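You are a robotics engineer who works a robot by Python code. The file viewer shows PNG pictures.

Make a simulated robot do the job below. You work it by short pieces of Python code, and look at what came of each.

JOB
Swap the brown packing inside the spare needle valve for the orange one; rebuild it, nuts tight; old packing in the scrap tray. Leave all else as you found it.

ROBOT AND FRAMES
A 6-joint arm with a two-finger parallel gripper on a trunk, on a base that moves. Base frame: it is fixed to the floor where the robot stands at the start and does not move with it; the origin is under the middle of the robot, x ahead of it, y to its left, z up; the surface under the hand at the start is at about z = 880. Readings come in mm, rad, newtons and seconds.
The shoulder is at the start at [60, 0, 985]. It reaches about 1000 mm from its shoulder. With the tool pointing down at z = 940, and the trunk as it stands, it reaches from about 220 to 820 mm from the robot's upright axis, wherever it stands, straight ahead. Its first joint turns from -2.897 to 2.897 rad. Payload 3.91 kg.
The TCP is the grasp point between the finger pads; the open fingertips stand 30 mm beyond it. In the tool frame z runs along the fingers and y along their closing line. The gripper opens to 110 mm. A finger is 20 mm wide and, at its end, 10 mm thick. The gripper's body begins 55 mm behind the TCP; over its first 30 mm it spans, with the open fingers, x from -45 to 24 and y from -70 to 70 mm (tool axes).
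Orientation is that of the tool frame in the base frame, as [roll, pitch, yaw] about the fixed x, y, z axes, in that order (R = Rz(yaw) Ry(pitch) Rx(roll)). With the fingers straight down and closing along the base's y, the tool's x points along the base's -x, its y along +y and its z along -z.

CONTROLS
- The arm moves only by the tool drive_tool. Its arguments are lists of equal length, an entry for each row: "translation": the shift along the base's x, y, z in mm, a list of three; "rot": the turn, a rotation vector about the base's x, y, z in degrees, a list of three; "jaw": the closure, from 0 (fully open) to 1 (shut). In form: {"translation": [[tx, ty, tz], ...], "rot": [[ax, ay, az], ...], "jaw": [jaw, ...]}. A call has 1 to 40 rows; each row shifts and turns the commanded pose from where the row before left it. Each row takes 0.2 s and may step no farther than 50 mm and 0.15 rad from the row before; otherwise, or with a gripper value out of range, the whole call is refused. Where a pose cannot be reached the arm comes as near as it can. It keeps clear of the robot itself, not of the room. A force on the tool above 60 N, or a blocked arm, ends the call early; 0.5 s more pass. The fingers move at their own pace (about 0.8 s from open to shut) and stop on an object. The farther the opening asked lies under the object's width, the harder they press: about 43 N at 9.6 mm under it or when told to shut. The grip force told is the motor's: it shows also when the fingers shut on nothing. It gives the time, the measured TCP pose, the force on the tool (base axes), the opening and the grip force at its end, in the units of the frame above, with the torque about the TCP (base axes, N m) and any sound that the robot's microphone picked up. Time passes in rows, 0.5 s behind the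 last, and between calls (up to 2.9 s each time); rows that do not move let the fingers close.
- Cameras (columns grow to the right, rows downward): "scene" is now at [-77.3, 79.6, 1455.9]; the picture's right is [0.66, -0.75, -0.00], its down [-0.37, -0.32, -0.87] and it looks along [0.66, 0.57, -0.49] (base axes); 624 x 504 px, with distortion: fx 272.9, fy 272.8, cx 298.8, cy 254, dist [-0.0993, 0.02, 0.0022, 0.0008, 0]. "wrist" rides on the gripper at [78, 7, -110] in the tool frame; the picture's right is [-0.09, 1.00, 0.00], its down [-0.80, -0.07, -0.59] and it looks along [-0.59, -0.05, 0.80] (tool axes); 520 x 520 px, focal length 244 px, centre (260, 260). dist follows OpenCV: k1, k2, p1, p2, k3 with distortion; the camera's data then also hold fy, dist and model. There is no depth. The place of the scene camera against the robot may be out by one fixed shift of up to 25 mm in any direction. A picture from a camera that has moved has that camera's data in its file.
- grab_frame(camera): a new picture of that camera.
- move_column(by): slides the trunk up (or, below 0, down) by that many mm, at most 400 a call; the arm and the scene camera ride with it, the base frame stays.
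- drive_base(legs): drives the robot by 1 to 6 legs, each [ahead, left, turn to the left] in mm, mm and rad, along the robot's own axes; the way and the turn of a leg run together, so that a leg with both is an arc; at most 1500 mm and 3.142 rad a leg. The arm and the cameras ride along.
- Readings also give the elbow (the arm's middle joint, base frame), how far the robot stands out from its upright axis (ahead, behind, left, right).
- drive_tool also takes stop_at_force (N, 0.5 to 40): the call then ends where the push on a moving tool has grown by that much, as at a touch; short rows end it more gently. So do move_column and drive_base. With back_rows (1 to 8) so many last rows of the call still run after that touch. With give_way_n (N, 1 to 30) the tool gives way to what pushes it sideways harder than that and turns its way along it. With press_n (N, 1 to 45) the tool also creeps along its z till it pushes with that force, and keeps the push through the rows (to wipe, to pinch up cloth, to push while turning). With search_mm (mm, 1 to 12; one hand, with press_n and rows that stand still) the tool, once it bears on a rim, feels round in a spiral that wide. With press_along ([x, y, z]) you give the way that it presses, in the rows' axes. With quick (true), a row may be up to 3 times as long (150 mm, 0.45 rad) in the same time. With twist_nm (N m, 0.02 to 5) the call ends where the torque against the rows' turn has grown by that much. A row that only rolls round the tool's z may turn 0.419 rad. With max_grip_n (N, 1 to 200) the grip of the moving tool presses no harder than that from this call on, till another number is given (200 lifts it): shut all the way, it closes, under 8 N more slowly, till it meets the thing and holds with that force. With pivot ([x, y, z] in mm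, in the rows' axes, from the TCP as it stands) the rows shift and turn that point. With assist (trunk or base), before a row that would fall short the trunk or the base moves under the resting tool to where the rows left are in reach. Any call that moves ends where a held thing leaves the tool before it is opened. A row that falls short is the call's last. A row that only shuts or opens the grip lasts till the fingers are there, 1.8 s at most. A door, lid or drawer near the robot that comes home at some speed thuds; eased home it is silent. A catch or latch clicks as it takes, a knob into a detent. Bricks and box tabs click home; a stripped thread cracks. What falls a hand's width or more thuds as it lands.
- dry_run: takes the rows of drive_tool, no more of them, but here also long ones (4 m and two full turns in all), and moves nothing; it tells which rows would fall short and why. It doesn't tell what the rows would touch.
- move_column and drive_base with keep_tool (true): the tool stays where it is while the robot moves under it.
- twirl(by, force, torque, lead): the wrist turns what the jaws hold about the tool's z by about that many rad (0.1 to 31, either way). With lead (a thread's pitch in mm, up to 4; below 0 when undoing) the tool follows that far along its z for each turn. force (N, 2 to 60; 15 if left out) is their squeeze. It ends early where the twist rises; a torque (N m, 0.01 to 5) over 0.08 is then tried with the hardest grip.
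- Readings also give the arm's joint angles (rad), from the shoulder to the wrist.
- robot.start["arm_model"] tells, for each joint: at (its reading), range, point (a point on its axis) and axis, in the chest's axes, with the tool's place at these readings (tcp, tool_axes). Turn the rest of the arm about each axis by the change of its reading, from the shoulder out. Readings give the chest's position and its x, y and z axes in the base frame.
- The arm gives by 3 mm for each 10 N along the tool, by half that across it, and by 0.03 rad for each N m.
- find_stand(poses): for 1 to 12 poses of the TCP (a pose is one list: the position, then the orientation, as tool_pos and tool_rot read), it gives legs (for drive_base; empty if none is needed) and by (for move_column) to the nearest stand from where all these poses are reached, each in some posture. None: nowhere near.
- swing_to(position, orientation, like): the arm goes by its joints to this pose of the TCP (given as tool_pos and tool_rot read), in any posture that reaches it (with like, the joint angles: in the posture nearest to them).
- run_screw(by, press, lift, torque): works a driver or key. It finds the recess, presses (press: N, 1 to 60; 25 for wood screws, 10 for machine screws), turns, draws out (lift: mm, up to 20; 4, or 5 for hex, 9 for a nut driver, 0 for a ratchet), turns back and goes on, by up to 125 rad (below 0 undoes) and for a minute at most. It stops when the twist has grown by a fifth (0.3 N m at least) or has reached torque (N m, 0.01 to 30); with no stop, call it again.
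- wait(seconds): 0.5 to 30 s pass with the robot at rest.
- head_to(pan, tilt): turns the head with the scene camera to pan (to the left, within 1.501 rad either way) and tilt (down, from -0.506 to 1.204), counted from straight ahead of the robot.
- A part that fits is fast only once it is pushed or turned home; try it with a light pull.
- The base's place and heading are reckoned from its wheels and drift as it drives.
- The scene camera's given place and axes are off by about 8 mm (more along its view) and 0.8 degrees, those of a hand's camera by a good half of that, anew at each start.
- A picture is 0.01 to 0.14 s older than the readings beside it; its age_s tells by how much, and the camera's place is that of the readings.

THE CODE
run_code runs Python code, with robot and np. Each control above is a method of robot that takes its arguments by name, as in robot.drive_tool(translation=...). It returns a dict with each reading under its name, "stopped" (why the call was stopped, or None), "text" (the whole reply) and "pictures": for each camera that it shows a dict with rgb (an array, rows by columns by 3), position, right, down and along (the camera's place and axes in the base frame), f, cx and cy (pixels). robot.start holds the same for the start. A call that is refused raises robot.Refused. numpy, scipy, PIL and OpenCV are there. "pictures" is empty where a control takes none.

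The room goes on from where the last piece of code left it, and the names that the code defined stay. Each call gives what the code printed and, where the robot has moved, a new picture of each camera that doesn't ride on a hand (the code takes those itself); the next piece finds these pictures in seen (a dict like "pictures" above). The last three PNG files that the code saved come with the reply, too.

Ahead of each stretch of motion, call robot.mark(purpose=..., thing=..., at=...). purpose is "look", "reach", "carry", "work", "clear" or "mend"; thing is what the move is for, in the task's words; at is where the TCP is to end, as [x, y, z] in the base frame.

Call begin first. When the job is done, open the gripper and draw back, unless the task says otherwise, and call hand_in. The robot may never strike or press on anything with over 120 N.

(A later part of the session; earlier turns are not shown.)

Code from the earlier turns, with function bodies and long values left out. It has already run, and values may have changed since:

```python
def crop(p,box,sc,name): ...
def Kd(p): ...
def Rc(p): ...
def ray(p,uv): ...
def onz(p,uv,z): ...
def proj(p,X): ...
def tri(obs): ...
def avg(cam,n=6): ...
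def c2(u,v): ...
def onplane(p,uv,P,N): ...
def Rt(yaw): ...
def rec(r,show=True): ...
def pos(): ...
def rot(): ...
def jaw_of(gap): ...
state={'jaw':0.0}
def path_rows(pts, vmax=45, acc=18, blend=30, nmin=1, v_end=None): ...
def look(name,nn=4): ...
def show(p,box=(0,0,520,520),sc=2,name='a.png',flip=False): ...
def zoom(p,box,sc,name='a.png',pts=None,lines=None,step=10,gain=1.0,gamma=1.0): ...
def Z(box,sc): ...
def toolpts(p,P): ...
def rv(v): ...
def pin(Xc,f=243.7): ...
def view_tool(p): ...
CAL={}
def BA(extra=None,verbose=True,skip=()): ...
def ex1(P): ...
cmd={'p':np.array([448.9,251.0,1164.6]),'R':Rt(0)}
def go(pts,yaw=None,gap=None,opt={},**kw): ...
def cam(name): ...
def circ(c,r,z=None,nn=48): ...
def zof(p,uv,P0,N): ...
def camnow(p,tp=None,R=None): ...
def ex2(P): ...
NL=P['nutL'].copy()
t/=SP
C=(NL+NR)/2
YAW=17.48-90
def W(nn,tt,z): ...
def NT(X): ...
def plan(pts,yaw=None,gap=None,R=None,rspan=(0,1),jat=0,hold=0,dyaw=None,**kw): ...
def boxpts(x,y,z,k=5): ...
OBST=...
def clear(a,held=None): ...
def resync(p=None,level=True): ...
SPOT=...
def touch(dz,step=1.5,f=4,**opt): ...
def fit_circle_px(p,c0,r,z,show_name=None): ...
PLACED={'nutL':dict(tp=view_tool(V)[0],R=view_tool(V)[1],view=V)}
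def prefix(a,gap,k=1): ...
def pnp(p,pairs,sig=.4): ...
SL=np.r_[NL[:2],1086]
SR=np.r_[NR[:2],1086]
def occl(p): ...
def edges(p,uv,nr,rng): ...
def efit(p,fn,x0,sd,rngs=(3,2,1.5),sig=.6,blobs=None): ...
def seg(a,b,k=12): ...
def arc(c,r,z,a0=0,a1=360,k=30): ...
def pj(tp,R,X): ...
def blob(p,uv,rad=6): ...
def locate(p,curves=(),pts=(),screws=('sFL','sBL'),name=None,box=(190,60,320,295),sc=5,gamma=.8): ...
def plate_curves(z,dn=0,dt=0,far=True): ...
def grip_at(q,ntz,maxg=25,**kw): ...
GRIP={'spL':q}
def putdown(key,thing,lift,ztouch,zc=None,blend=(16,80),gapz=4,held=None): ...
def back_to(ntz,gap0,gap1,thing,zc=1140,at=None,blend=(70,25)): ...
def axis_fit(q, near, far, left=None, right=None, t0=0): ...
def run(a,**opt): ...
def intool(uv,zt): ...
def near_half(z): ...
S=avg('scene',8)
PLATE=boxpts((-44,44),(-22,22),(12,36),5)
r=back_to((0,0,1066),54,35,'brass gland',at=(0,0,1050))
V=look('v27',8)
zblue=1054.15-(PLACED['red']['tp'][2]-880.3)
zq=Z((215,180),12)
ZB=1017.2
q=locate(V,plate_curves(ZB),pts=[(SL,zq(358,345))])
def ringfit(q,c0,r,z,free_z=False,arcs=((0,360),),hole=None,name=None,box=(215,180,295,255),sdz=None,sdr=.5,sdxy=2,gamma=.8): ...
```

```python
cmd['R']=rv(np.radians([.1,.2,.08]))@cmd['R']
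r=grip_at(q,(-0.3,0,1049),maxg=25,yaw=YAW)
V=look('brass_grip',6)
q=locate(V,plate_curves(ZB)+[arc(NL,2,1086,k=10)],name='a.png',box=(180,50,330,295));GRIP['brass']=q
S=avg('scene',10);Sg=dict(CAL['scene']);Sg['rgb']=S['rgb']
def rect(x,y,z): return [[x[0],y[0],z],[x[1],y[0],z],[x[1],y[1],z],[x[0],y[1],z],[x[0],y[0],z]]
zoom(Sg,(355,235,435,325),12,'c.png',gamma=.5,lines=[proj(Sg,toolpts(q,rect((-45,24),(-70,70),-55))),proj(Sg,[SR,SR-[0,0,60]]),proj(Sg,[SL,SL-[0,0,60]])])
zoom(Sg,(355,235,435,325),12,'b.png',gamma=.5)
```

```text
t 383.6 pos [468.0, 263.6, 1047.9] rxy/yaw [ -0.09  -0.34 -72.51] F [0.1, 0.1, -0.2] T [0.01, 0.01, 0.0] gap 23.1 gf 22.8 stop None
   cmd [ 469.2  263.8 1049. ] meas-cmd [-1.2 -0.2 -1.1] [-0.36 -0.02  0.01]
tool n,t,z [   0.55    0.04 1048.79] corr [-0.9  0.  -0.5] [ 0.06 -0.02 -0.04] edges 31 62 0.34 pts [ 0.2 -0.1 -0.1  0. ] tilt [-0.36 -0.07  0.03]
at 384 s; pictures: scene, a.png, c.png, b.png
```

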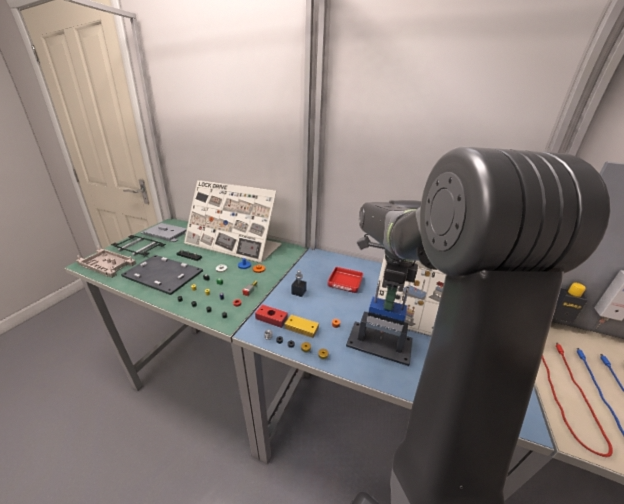

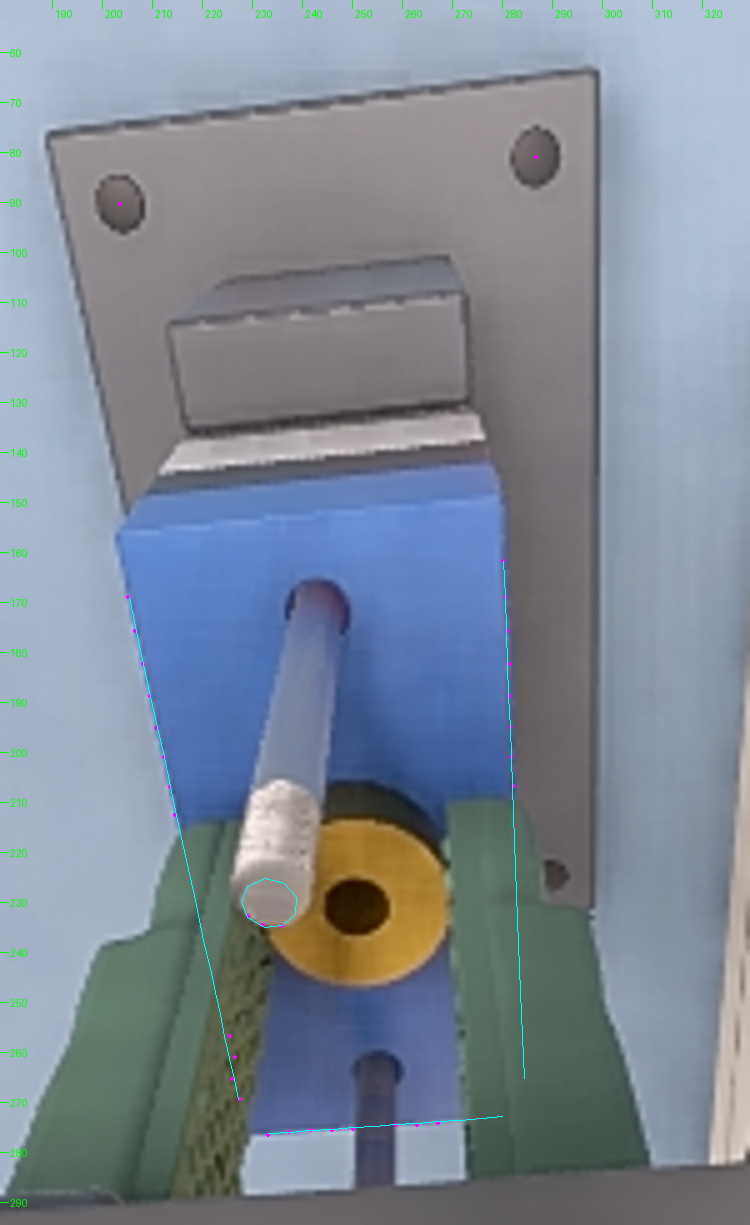

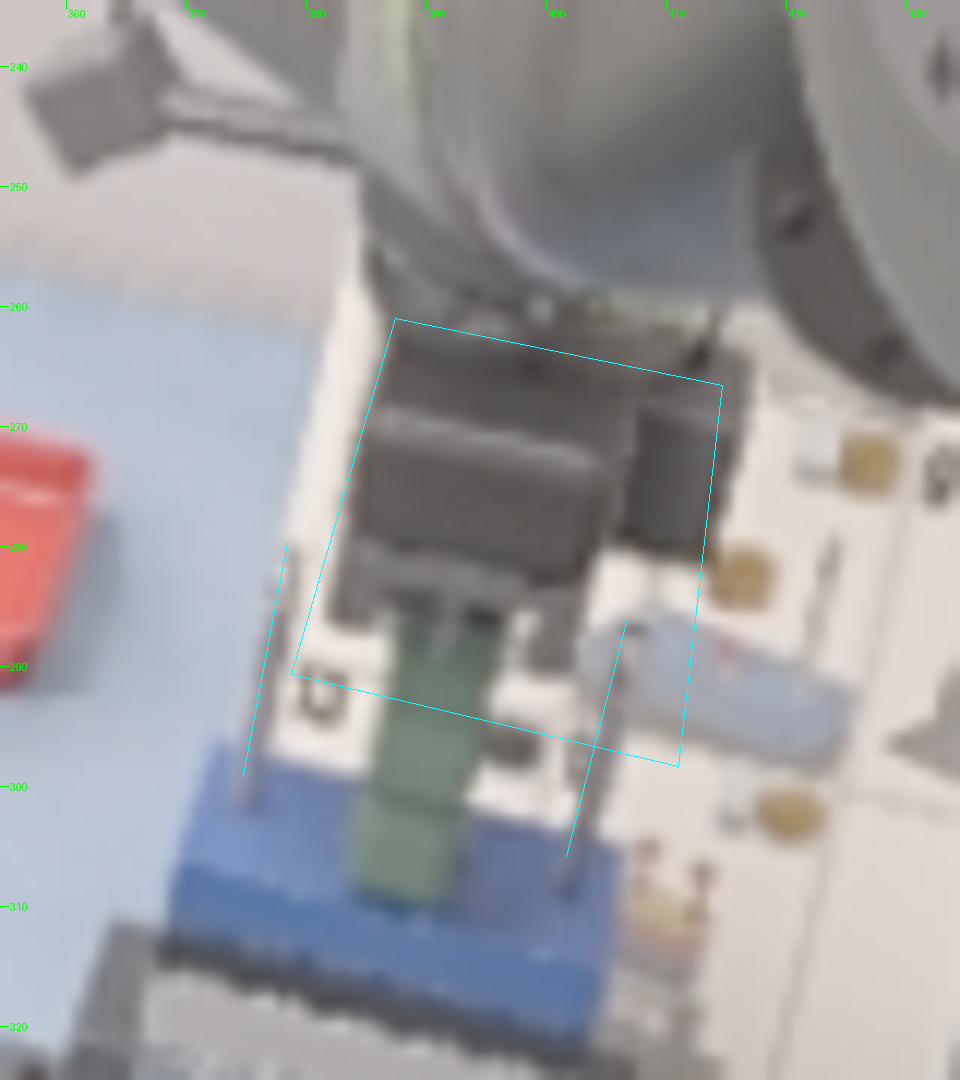

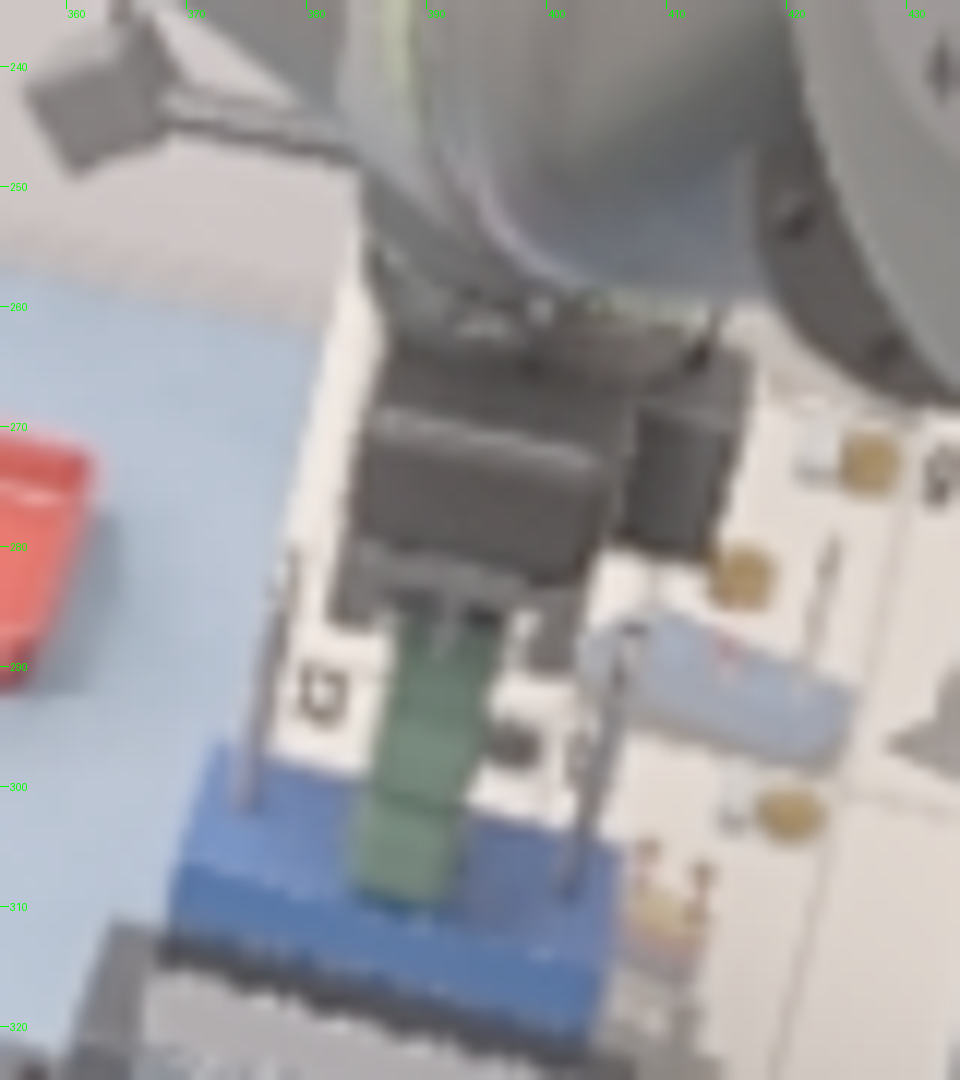

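```python
SPOT['brass']=(-105,336)
RING=boxpts((-12,12),(-12,12),(21,42),3)
r,V=putdown('brass','brass gland',98,920,blend=(25,80),gapz=8,held=RING)
zoom(V,(170,150,340,295),5,'b.png')
assert r['stopped'] and r['finger_gap']>20
print('brass bottom in valve',1048.8-(PLACED['brass']['tp'][2]-880.3))
OBST['stack']=((-22,22),(-45,45),(880,1018))
r=back_to((0,0,1054),33,56,'blue plate',at=(0,0,1035))
V=look('v28',8)
q=locate(V,plate_curves(ZB)+[arc(NL,2,1086,k=10)],name='a.png',box=(180,50,330,295))
```

```text
rows 17 near: {('body', 'stud'): (23.2, 0), ('fing', 'stac'): (0.0, 0), ('fing', 'stud'): (7.7, 0), ('held', 'stac'): (0.0, 0), ('held', 'stud'): (0.0, 0)}
t 387.4 pos [264.9, 549.2, 926.7] rxy/yaw [  0.26  -0.17 -72.57] F [0.0, 0.4, -0.3] T [0.0, 0.0, 0.03] gap 23.1 gf 23.0 stop None
   cmd [266.  552.2 928. ] meas-cmd [-1.1 -3.  -1.3] [-0.09 -0.3  -0.05]
t 389.6 pos [266.0, 550.4, 920.5] rxy/yaw [  0.26  -0.17 -72.57] F [-0.2, -0.1, -0.6] T [0.01, 0.0, 0.02] gap 23.1 gf 23.0 stop stopped in row 8: the force on the tool changed by as much as was asked; the commanded pose now lies on the row's line, as far along as the tool got
   at [265.4 550.2 919.5] [-106.1  334.4  919.5]
brass bottom in valve 1009.5593295354541
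rows 18 near: {('body', 'stud'): (23.0, 17), ('fing', 'stac'): (8.5, 17), ('fing', 'stud'): (24.3, 15)}
t 394.1 pos [466.3, 262.2, 1056.7] rxy/yaw [  0.26  -0.17 -72.57] F [0.0, -0.1, 0.5] T [-0.01, 0.03, 0.02] gap 56.2 gf 0.1 stop None
   cmd [ 467.   263.2 1054. ] meas-cmd [-0.7 -1.   2.7] [-0.09 -0.3  -0.05]
tool n,t,z [  -1.91   -0.6  1054.92] corr [-1.  -0.  -1.1] [ 0.25  0.1  -0.02] edges 55 62 0.61 pts [-0.  -0.2 -0.2 -0. ] tilt [ 0.18 -0.15 -0.03]
at 394 s; pictures: scene, b.png, a.png
```

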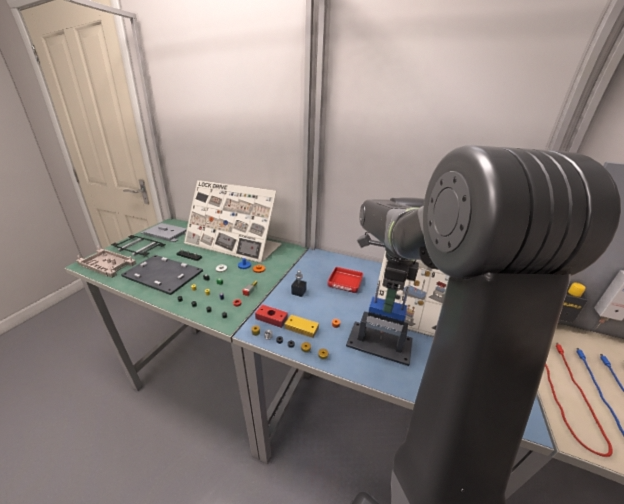

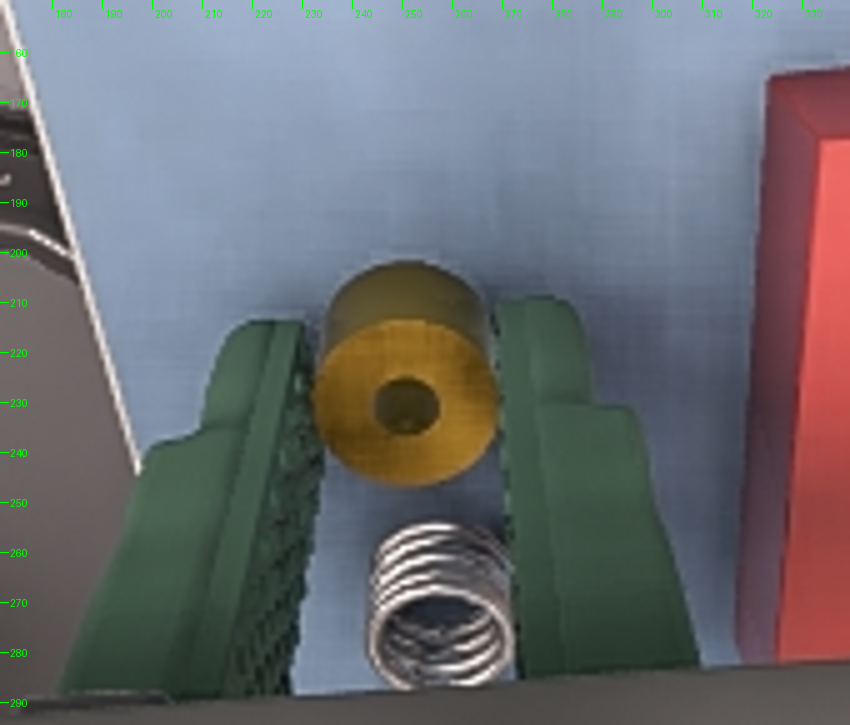

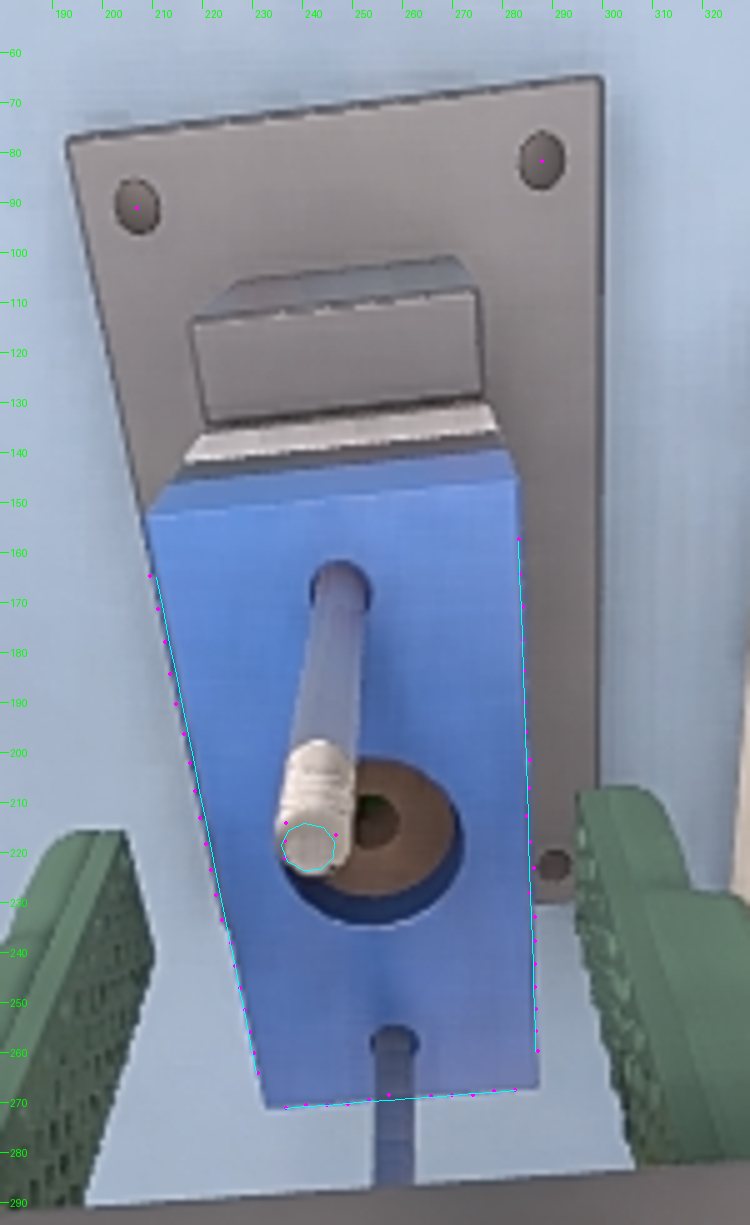

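```python
r=grip_at(q,(-0.6,0,1035.5),maxg=200)
V=look('blue_grip',6)
q=locate(V,near_half(ZB),name='a.png',box=(180,50,330,295));GRIP['blue']=q
assert 40<r['finger_gap']<45 and abs(r['contact_force'][2])<5
robot.mark(purpose='carry',thing='blue plate',at=W(*SPOT['blue'],916).tolist())
r=touch(93,step=5,f=15)
assert not r['stopped']
V=look('v29',6);zoom(V,(160,60,350,295),4,'b.png')
S=avg('scene',8);crop(S,(355,245,435,345),8,'c.png')
```

```text
t 396.0 pos [466.9, 263.6, 1036.0] rxy/yaw [  0.21  -0.29 -72.57] F [0.1, -0.3, 1.6] T [0.04, -0.04, -0.05] gap 43.3 gf 42.7 stop None
   cmd [ 468.1  264.2 1034.6] meas-cmd [-1.2 -0.6  1.4] [-0.21 -0.28 -0.05]
tool n,t,z [  -0.28    1.09 1035.44] corr [-1.4  0.4 -0.7] [ 0.01  0.02 -0.03] edges 22 24 0.15 pts [ 0.1 -0.1 -0.2  0.1] tilt [-0.17 -0.22 -0.01]
t 400.5 pos [468.6, 262.2, 1127.7] rxy/yaw [  0.03  -0.29 -72.57] F [0.2, -0.1, -1.1] T [-0.02, 0.0, -0.04] gap 43.3 gf 42.4 stop None
at 400 s; pictures: scene, a.png, b.png, c.png
```

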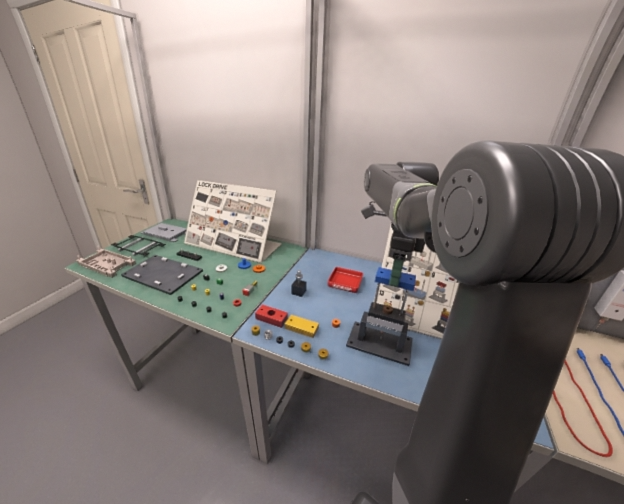

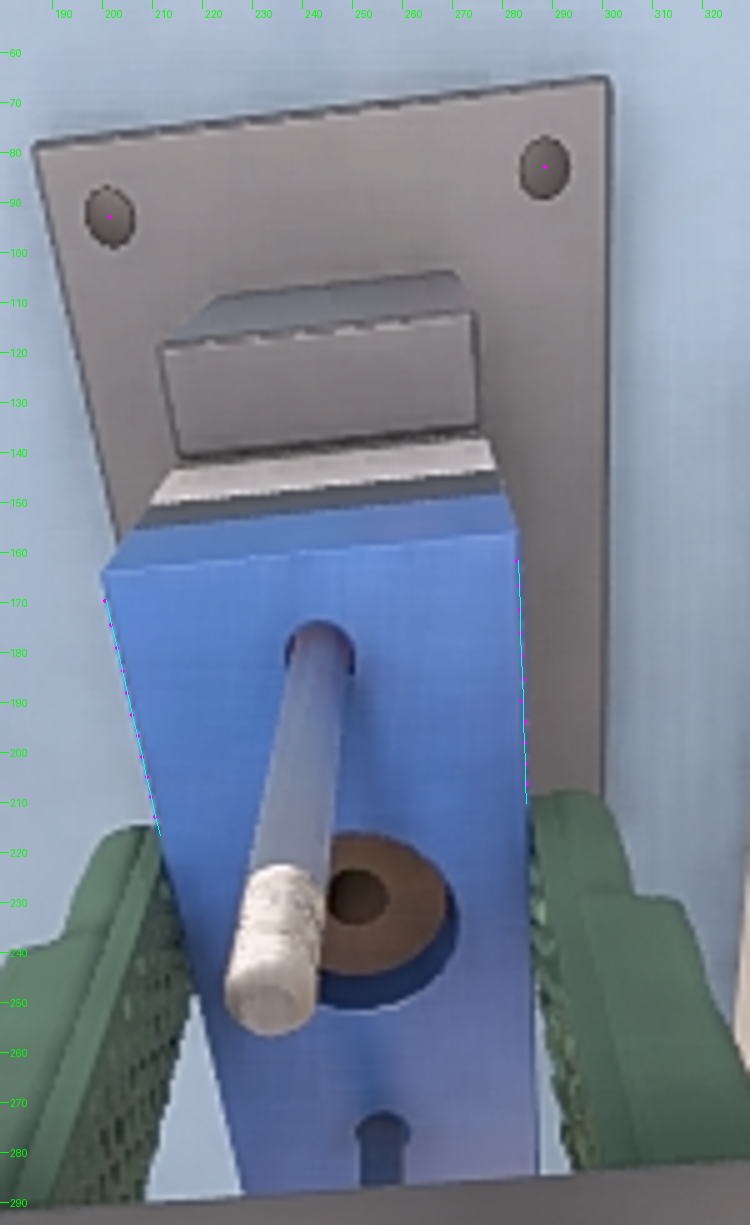

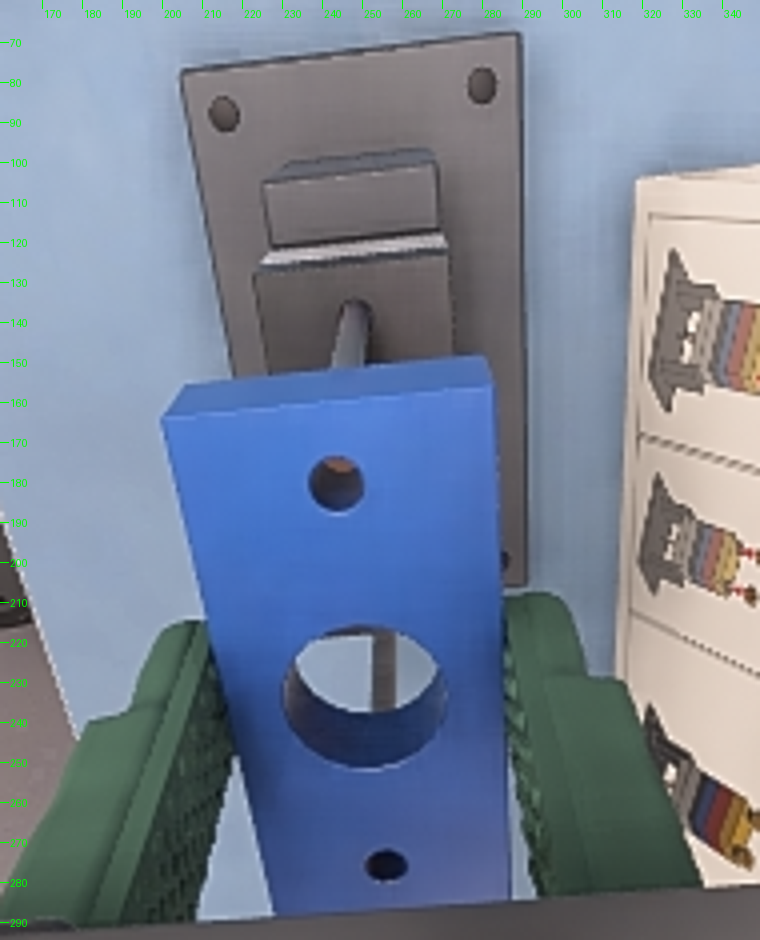

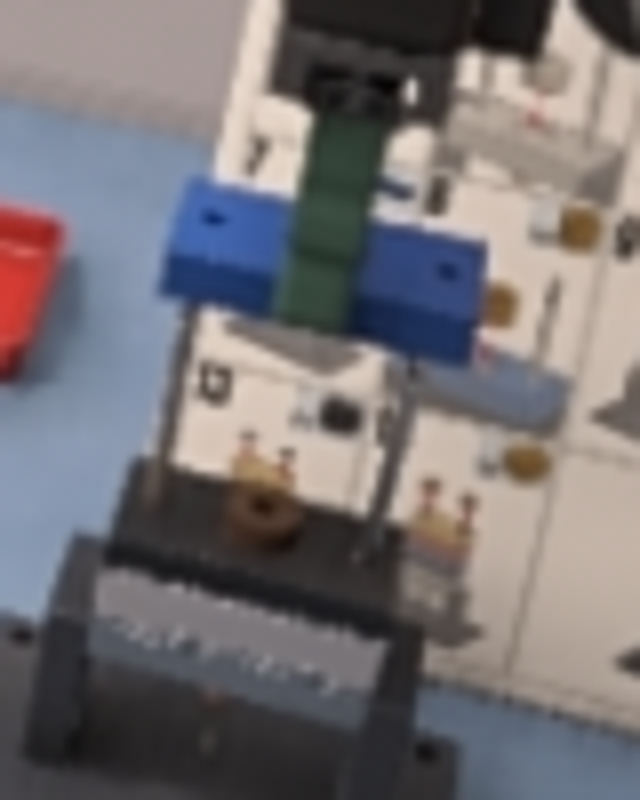

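```python
OBST['stack']=((-22,22),(-45,45),(880,1010));OBST['yel']=((-58,-13),(177,267),(880,902));OBST['red']=((-60,-15),(277,367),(880,907))
r,V=putdown('blue','blue plate',22,916.7,blend=(14,80),gapz=5,held=PLATE)
zoom(V,(120,60,400,295),3,'b.png')
assert r['stopped'] and r['finger_gap']>40
ZK=1035.44-(PLACED['blue']['tp'][2]-880.3);print('black top by touch',ZK)
r=back_to((0,0,1048),54,35,'brown packing',at=(0,0,1031))
V=look('v30',8)
ZK=999.
q=locate(V,plate_curves(ZK),name='a.png',box=(180,50,330,295))
zoom(V,(215,180,295,255),12,'c.png',step=5)
```

```text
rows 13 near: {('fing', 'stud'): (18.7, 0), ('fing', 'yel'): (28.0, 12), ('held', 'stud'): (10.6, 0)}
t 403.6 pos [436.4, 494.4, 922.3] rxy/yaw [  0.03  -0.29 -72.57] F [-0.7, -0.6, -1.3] T [-0.02, 0.04, -0.03] gap 43.3 gf 42.8 stop None
   cmd [435.5 496.5 921.7] meas-cmd [ 0.9 -2.1  0.6] [-0.26 -0.12 -0.05]
t 405.9 pos [436.5, 495.4, 916.0] rxy/yaw [  0.03  -0.29 -72.57] F [0.6, -0.1, -0.5] T [0.06, -0.04, -0.03] gap 43.3 gf 42.0 stop stopped in row 8: the force on the tool changed by as much as was asked; the commanded pose now lies on the row's line, as far along as the tool got
   at [436.1 495.3 917.1] [ 40.3 230.7 917.1]
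black top by touch 998.6671557769799
rows 15 near: {('body', 'stud'): (17.0, 14), ('fing', 'stac'): (8.0, 14), ('fing', 'stud'): (14.2, 12), ('fing', 'yel'): (14.0, 1)}
t 409.8 pos [467.6, 262.2, 1048.5] rxy/yaw [  0.03  -0.29 -72.57] F [-0.5, -0.8, 0.7] T [0.0, -0.02, 0.02] gap 35.5 gf 0.0 stop None
   cmd [ 467.   263.2 1048. ] meas-cmd [ 0.6 -1.   0.5] [-0.26 -0.12 -0.05]
tool n,t,z [  -0.47    0.57 1047.71] corr [-0.7  1.  -0.9] [ 0.04  0.02 -0.02] edges 39 52 0.23 pts [ 0.1 -0.1 -0.1  0. ] tilt [-0.14 -0.13 -0.05]
at 410 s; pictures: scene, b.png, a.png, c.png
```

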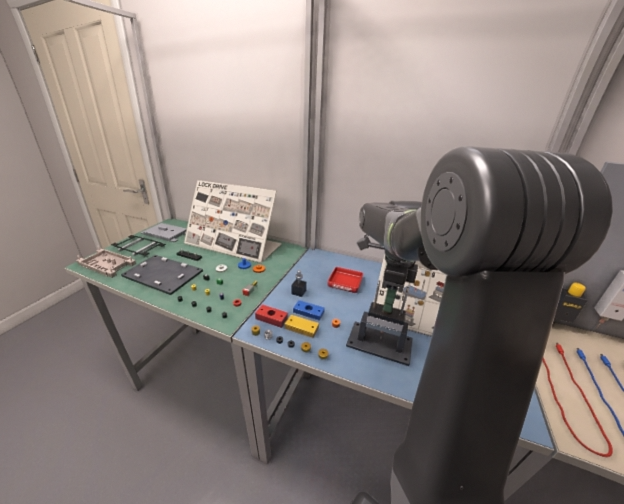

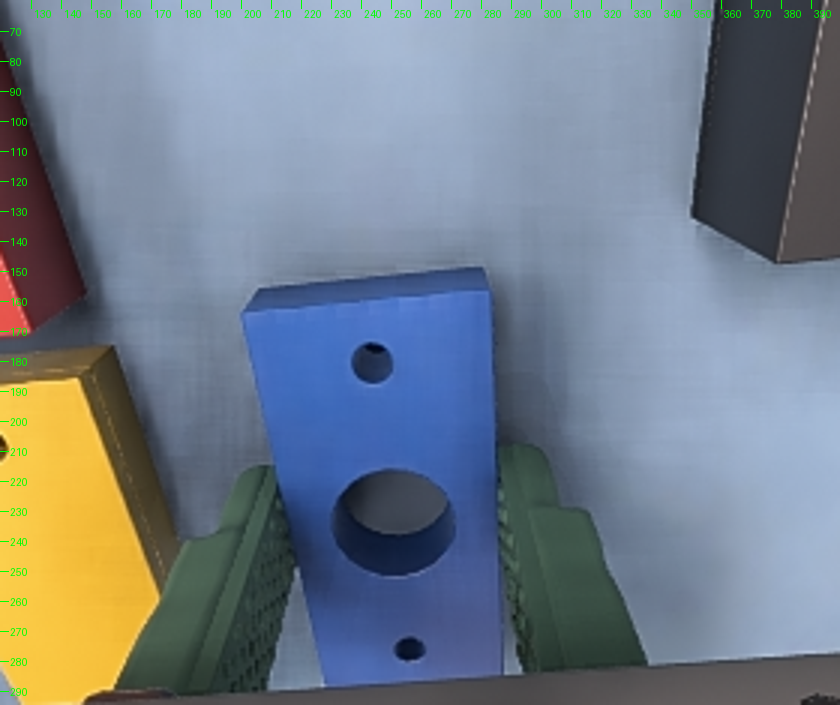

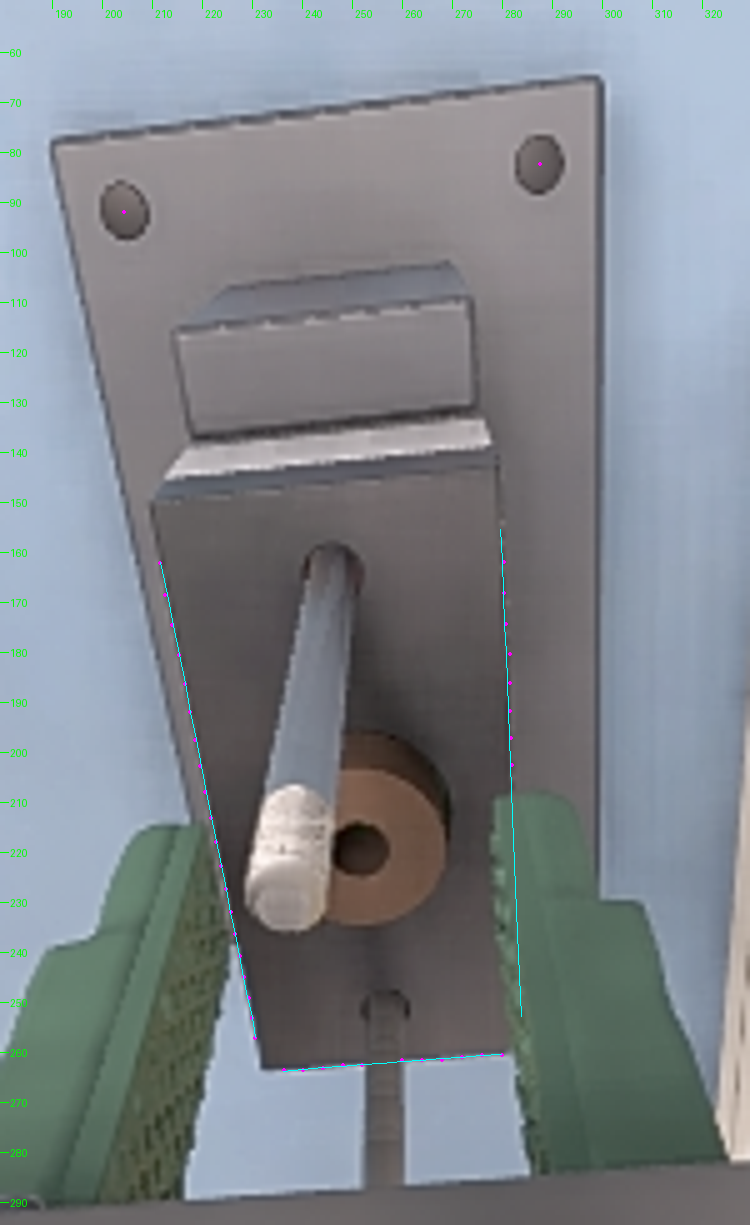

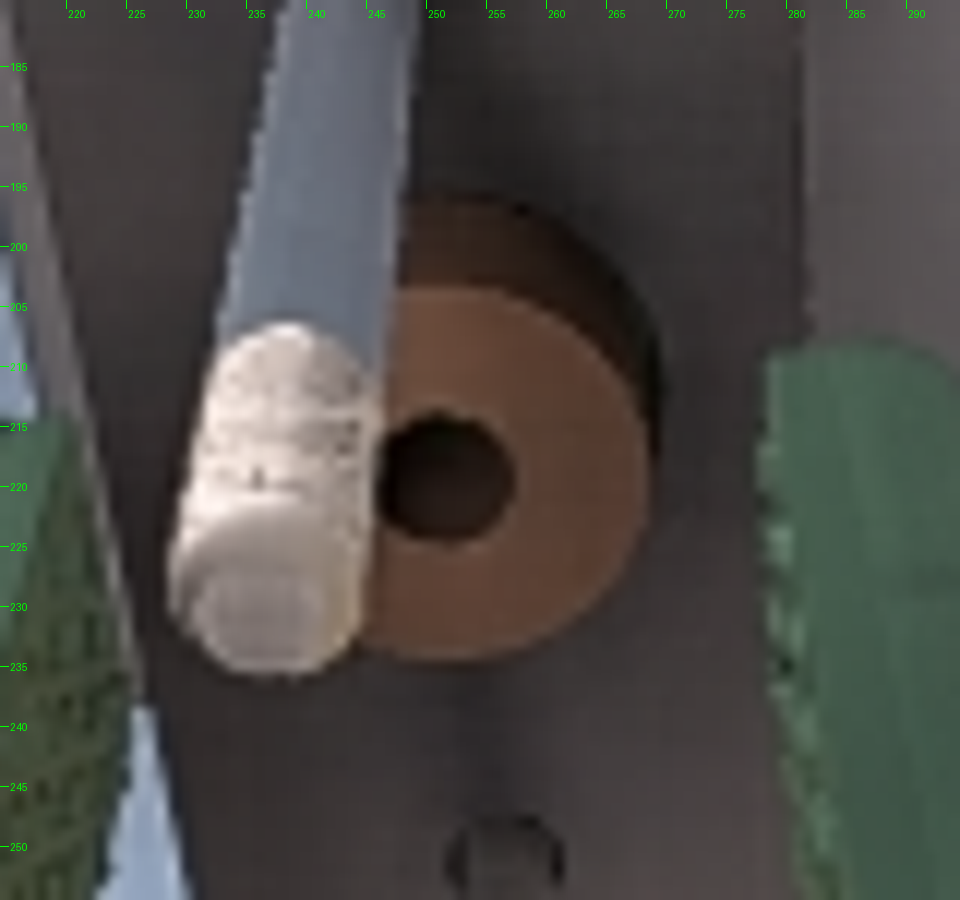

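```python
x=ringfit(q,(0,0),11.9,1009.5,arcs=((-10,195),),hole=None,sdz=1,sdxy=.4)
def descend(q,ntz,step=4,f=6,**opt):
    d=W(*ntz)-q['tp'];N=int(np.ceil(abs(d[2])/step))
    rows=[[0,0,d[2]/N] for i in range(N)];rows[0][0]=d[0];rows[0][1]=d[1]
    return run(dict(translation=rows,rot=[[0,0,0]]*N,jaw=[state['jaw']]*N),stop_at_force=f,**opt)
r=descend(q,(0,0.2,1031.3))
assert not r['stopped']
r=run(dict(translation=[[0,0,0]],rot=[[0,0,0]],jaw=[1.0]),max_grip_n=20)
V=look('brown_grip',8)
q=locate(V,plate_curves(ZK),name='a.png',box=(180,50,330,295));GRIP['brown']=q
SPOT['tray']=(232,162)
a=plan([cmd['p']+[0,0,108],W(70,140,1125),W(232,162,985),W(232,162,924)],yaw=YAW,blend=[22,70,45]);clear(a,RING);print(robot.dry_run(**a)['text'])
```

```text
ring n,t,z,r,hole [  -0.1    -0.   1009.54   11.84    1.  ] edges 19 20 0.15
t 411.2 pos [468.2, 262.3, 1030.6] rxy/yaw [  0.03  -0.29 -72.57] F [-0.6, 0.6, 0.2] T [0.02, -0.02, -0.01] gap 35.5 gf 0.0 stop None
   cmd [ 467.6  263.  1031.6] meas-cmd [ 0.6 -0.7 -1. ] [-0.26 -0.12 -0.05]
t 412.7 pos [468.7, 262.3, 1031.1] rxy/yaw [  0.03  -0.29 -72.57] F [-0.2, 1.7, 0.8] T [0.05, -0.01, 0.03] gap 23.4 gf 21.2 stop None
   cmd [ 467.6  263.  1031.6] meas-cmd [ 1.1 -0.7 -0.5] [-0.26 -0.12 -0.05]
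tool n,t,z [  -0.81   -1.43 1030.42] corr [-1.5  0.2 -0.9] [-0.    0.06  0.04] edges 29 52 0.45 pts [ 0.   0.  -0.2 -0. ] tilt [-0.18 -0.11  0.02]
rows 14 near: {('body', 'stud'): (5.8, 0), ('fing', 'stac'): (0.0, 0), ('fing', 'stud'): (9.5, 0), ('held', 'stac'): (0.0, 0), ('held', 'stud'): (0.0, 0)}
every row is in reach
at 413 s; pictures: scene, a.png
```

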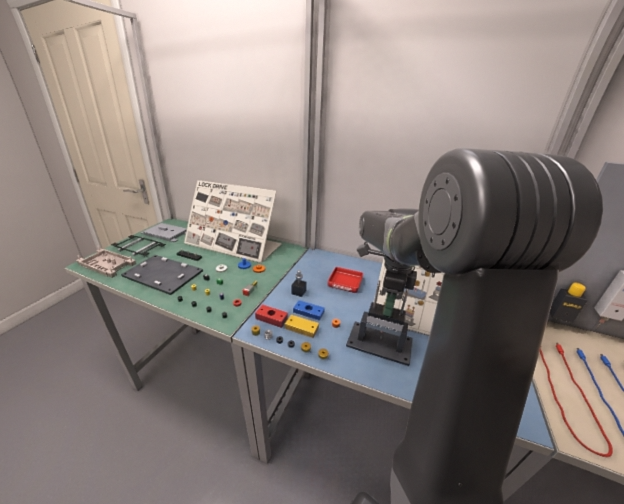

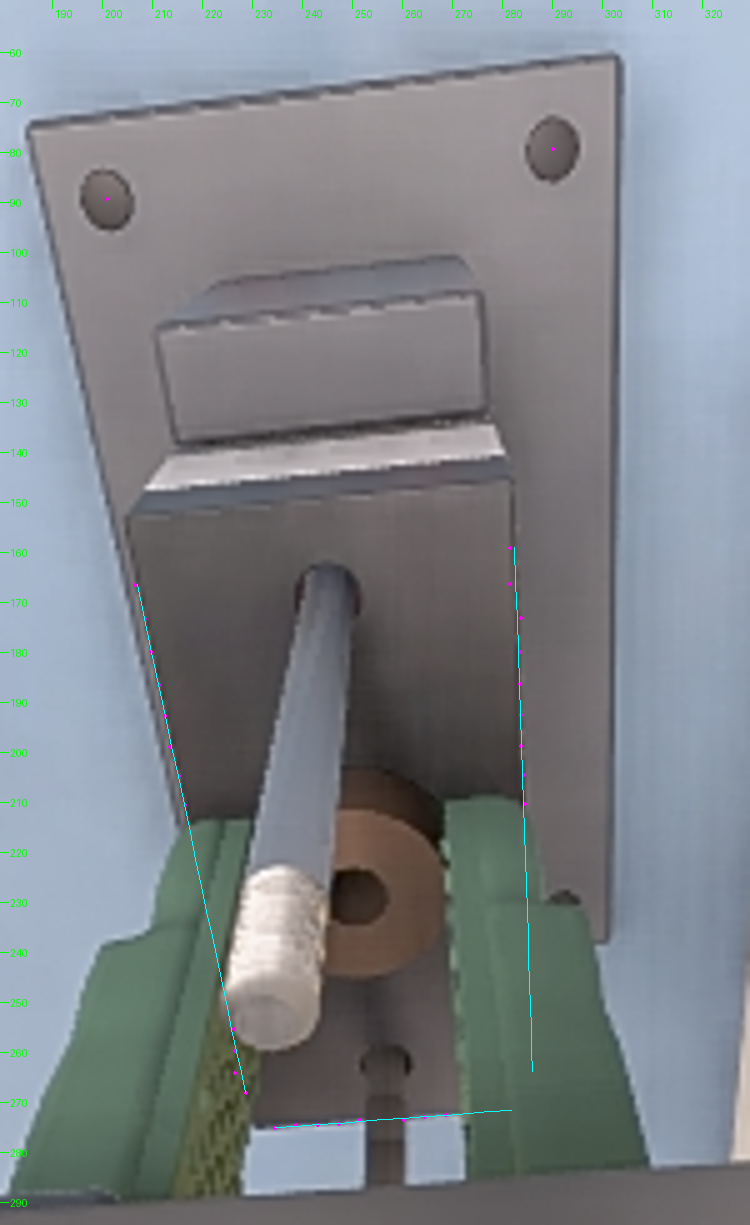

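```python
robot.mark(purpose='carry',thing='brown packing',at=W(232,162,919).tolist())
r=touch(62,step=5,f=10)
assert not r['stopped']
V=look('v31',10)
q=locate(V,plate_curves(ZK)+[arc(NL,2,1086,k=10)],name='a.png',box=(180,50,330,295))
zoom(V,(215,160,295,250),12,'c.png',step=5,gamma=.6)
```

```text
t 415.6 pos [467.6, 262.5, 1092.3] rxy/yaw [  0.15  -0.29 -72.63] F [0.3, -0.4, -0.7] T [0.01, 0.03, -0.01] gap 23.4 gf 20.7 stop None
tool n,t,z [  -0.7     0.28 1092.68] corr [-0.9  0.5  0.1] [0.11 0.13 0.02] edges 35 62 0.45 pts [-0.  -0.1 -0.1 -0. ] tilt [-0.09 -0.11 -0.08]
at 416 s; pictures: scene, a.png, c.png
```

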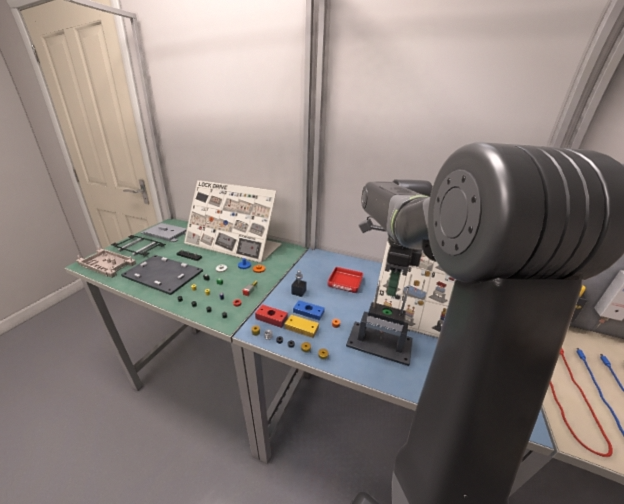

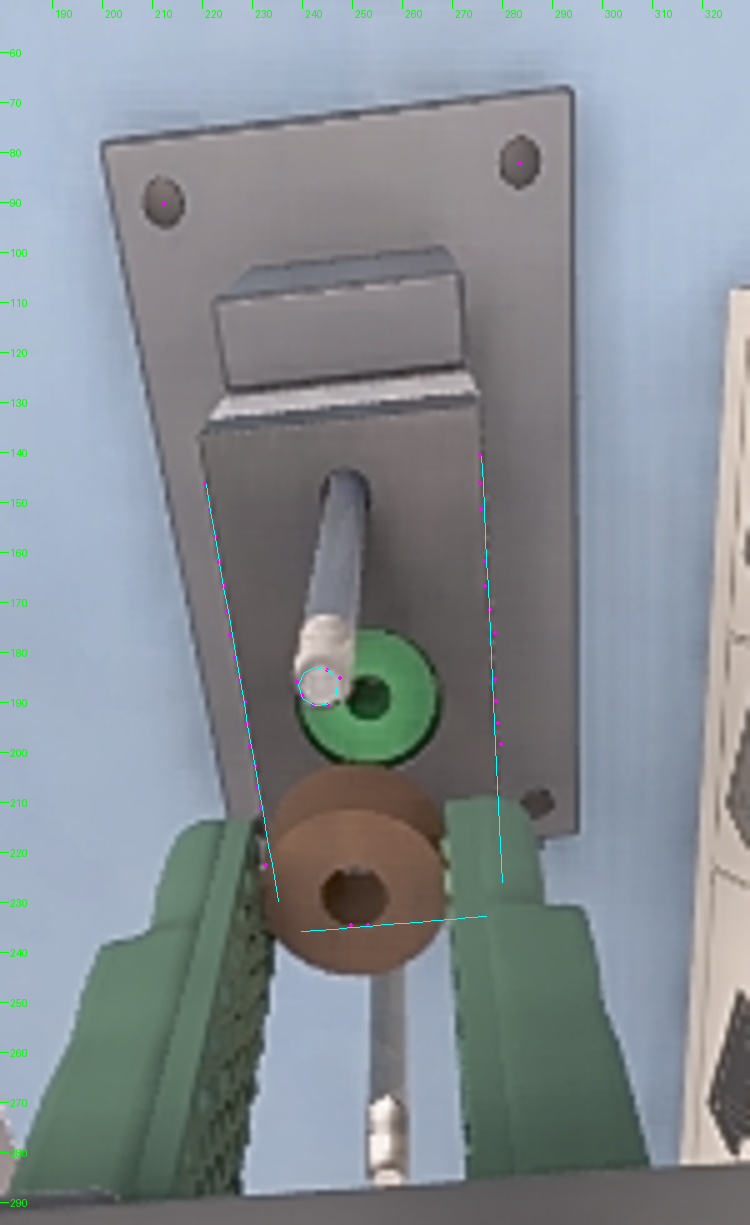

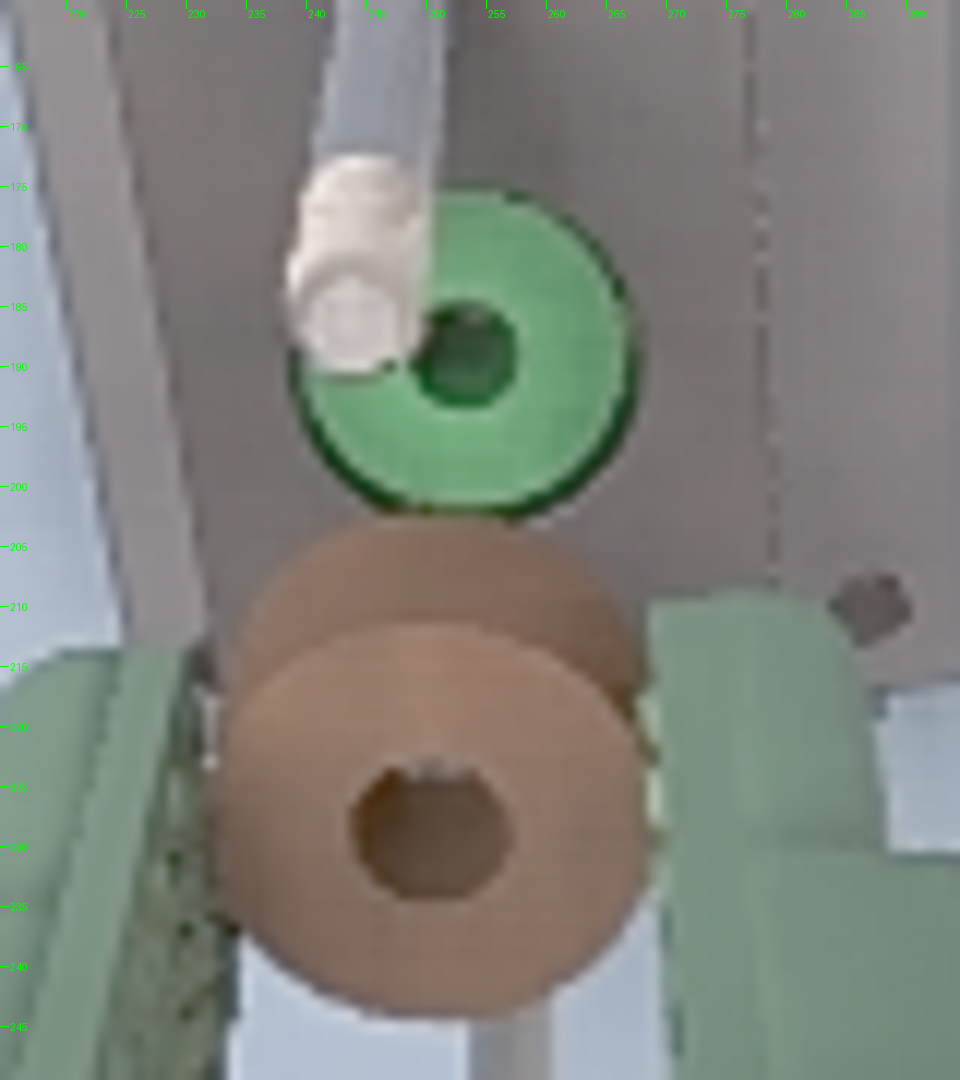

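```python
zq=Z((215,160),12)
q=locate(V,[seg(W(-21.65,44.4,ZK),W(-21.65,-10,ZK),16)],pts=[(SL,zq(350,320))])
print('green hole',NT(onplane(q,zq(466,355),C,t)))
print('bore right',NT(onz(q,zq(643,352),ZK)),'left',NT(onz(q,zq(290,380),ZK)),'near',NT(onz(q,zq(470,183),ZK)))
def inhand(p,r,zt,hole=None,h=None,name=None,arcs=((-60,60),(120,240)),x0=0,sdz=.05,gamma=.8,box=(215,185,295,260),sdr=.3):
    # ring in the fingers: centre x,y and top z in tool axes; angle 0 faces the camera
    def A(x,rr,z,a0,a1,k):
        a=np.radians(np.linspace(a0,a1,k));return pin((np.c_[x[0]+rr*np.cos(a),x[1]+rr*np.sin(a),np.full(k,z)]-CAL['hp'])@CAL['hR'])
    def fn(x):
        L=[A(x,x[3],x[2],a0,a1,14) for a0,a1 in arcs]
        if hole: L.append(A(x,x[4],x[2],0,360,24))
        if h: L.append(A(x,x[3],x[2]+x[5],-50,50,12))
        return L
    x,I=efit(p,fn,[x0,0,zt,r,hole or 1,h or 1],[2,1,sdz,sdr,.5,2],rngs=(3,2,1.5))
    print('in hand x,y,ztop,r,hole,h',x.round(2),'edges',I['n'],I['of'],I['rms'])
    if name: zoom(p,box,12,name,pts=I['E'],lines=I['L'],step=5,gamma=gamma)
    return x
xb=inhand(V,11.9,20.9,hole=4,h=12.5,name='a.png')
a=plan([cmd['p']+[0,0,46],W(70,140,1125),W(232,162,985),W(232,162,922)],yaw=YAW,blend=[22,70,45]);clear(a,boxpts((-12,12),(-12,12),(21,34),3))
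r=run(a)
V=look('v32',4);show(V,name='b.png')
```

```text
tool n,t,z [  -0.96   -0.06 1092.6 ] corr [-1.   0.1 -0. ] [0.23 0.07 0.03] edges 16 16 0.34 pts [-0.1  0.1 -0.1 -0.1 -0.2  0. ] tilt [ 0.03 -0.16 -0.06]
green hole [ -0.089  -0.    996.884]
bore right [ 12.787  -0.231 999.   ] left [-12.904   0.121 999.   ] near [  1.626  12.925 999.   ]
in hand x,y,ztop,r,hole,h [ 1.72  0.27 20.9  11.78  4.03 14.22] edges 55 64 0.26
rows 13 near: {('fing', 'stud'): (9.0, 1), ('held', 'stud'): (0.0, 0)}
t 418.7 pos [641.7, 488.4, 919.2] rxy/yaw [  0.15  -0.29 -72.57] F [-0.1, 0.2, -0.1] T [0.04, 0.01, -0.02] gap 23.4 gf 20.7 stop None
   cmd [639.7 487.4 922. ] meas-cmd [ 2.   1.  -2.8] [-0.23 -0.23 -0.05]
at 419 s; pictures: scene, a.png, b.png
```

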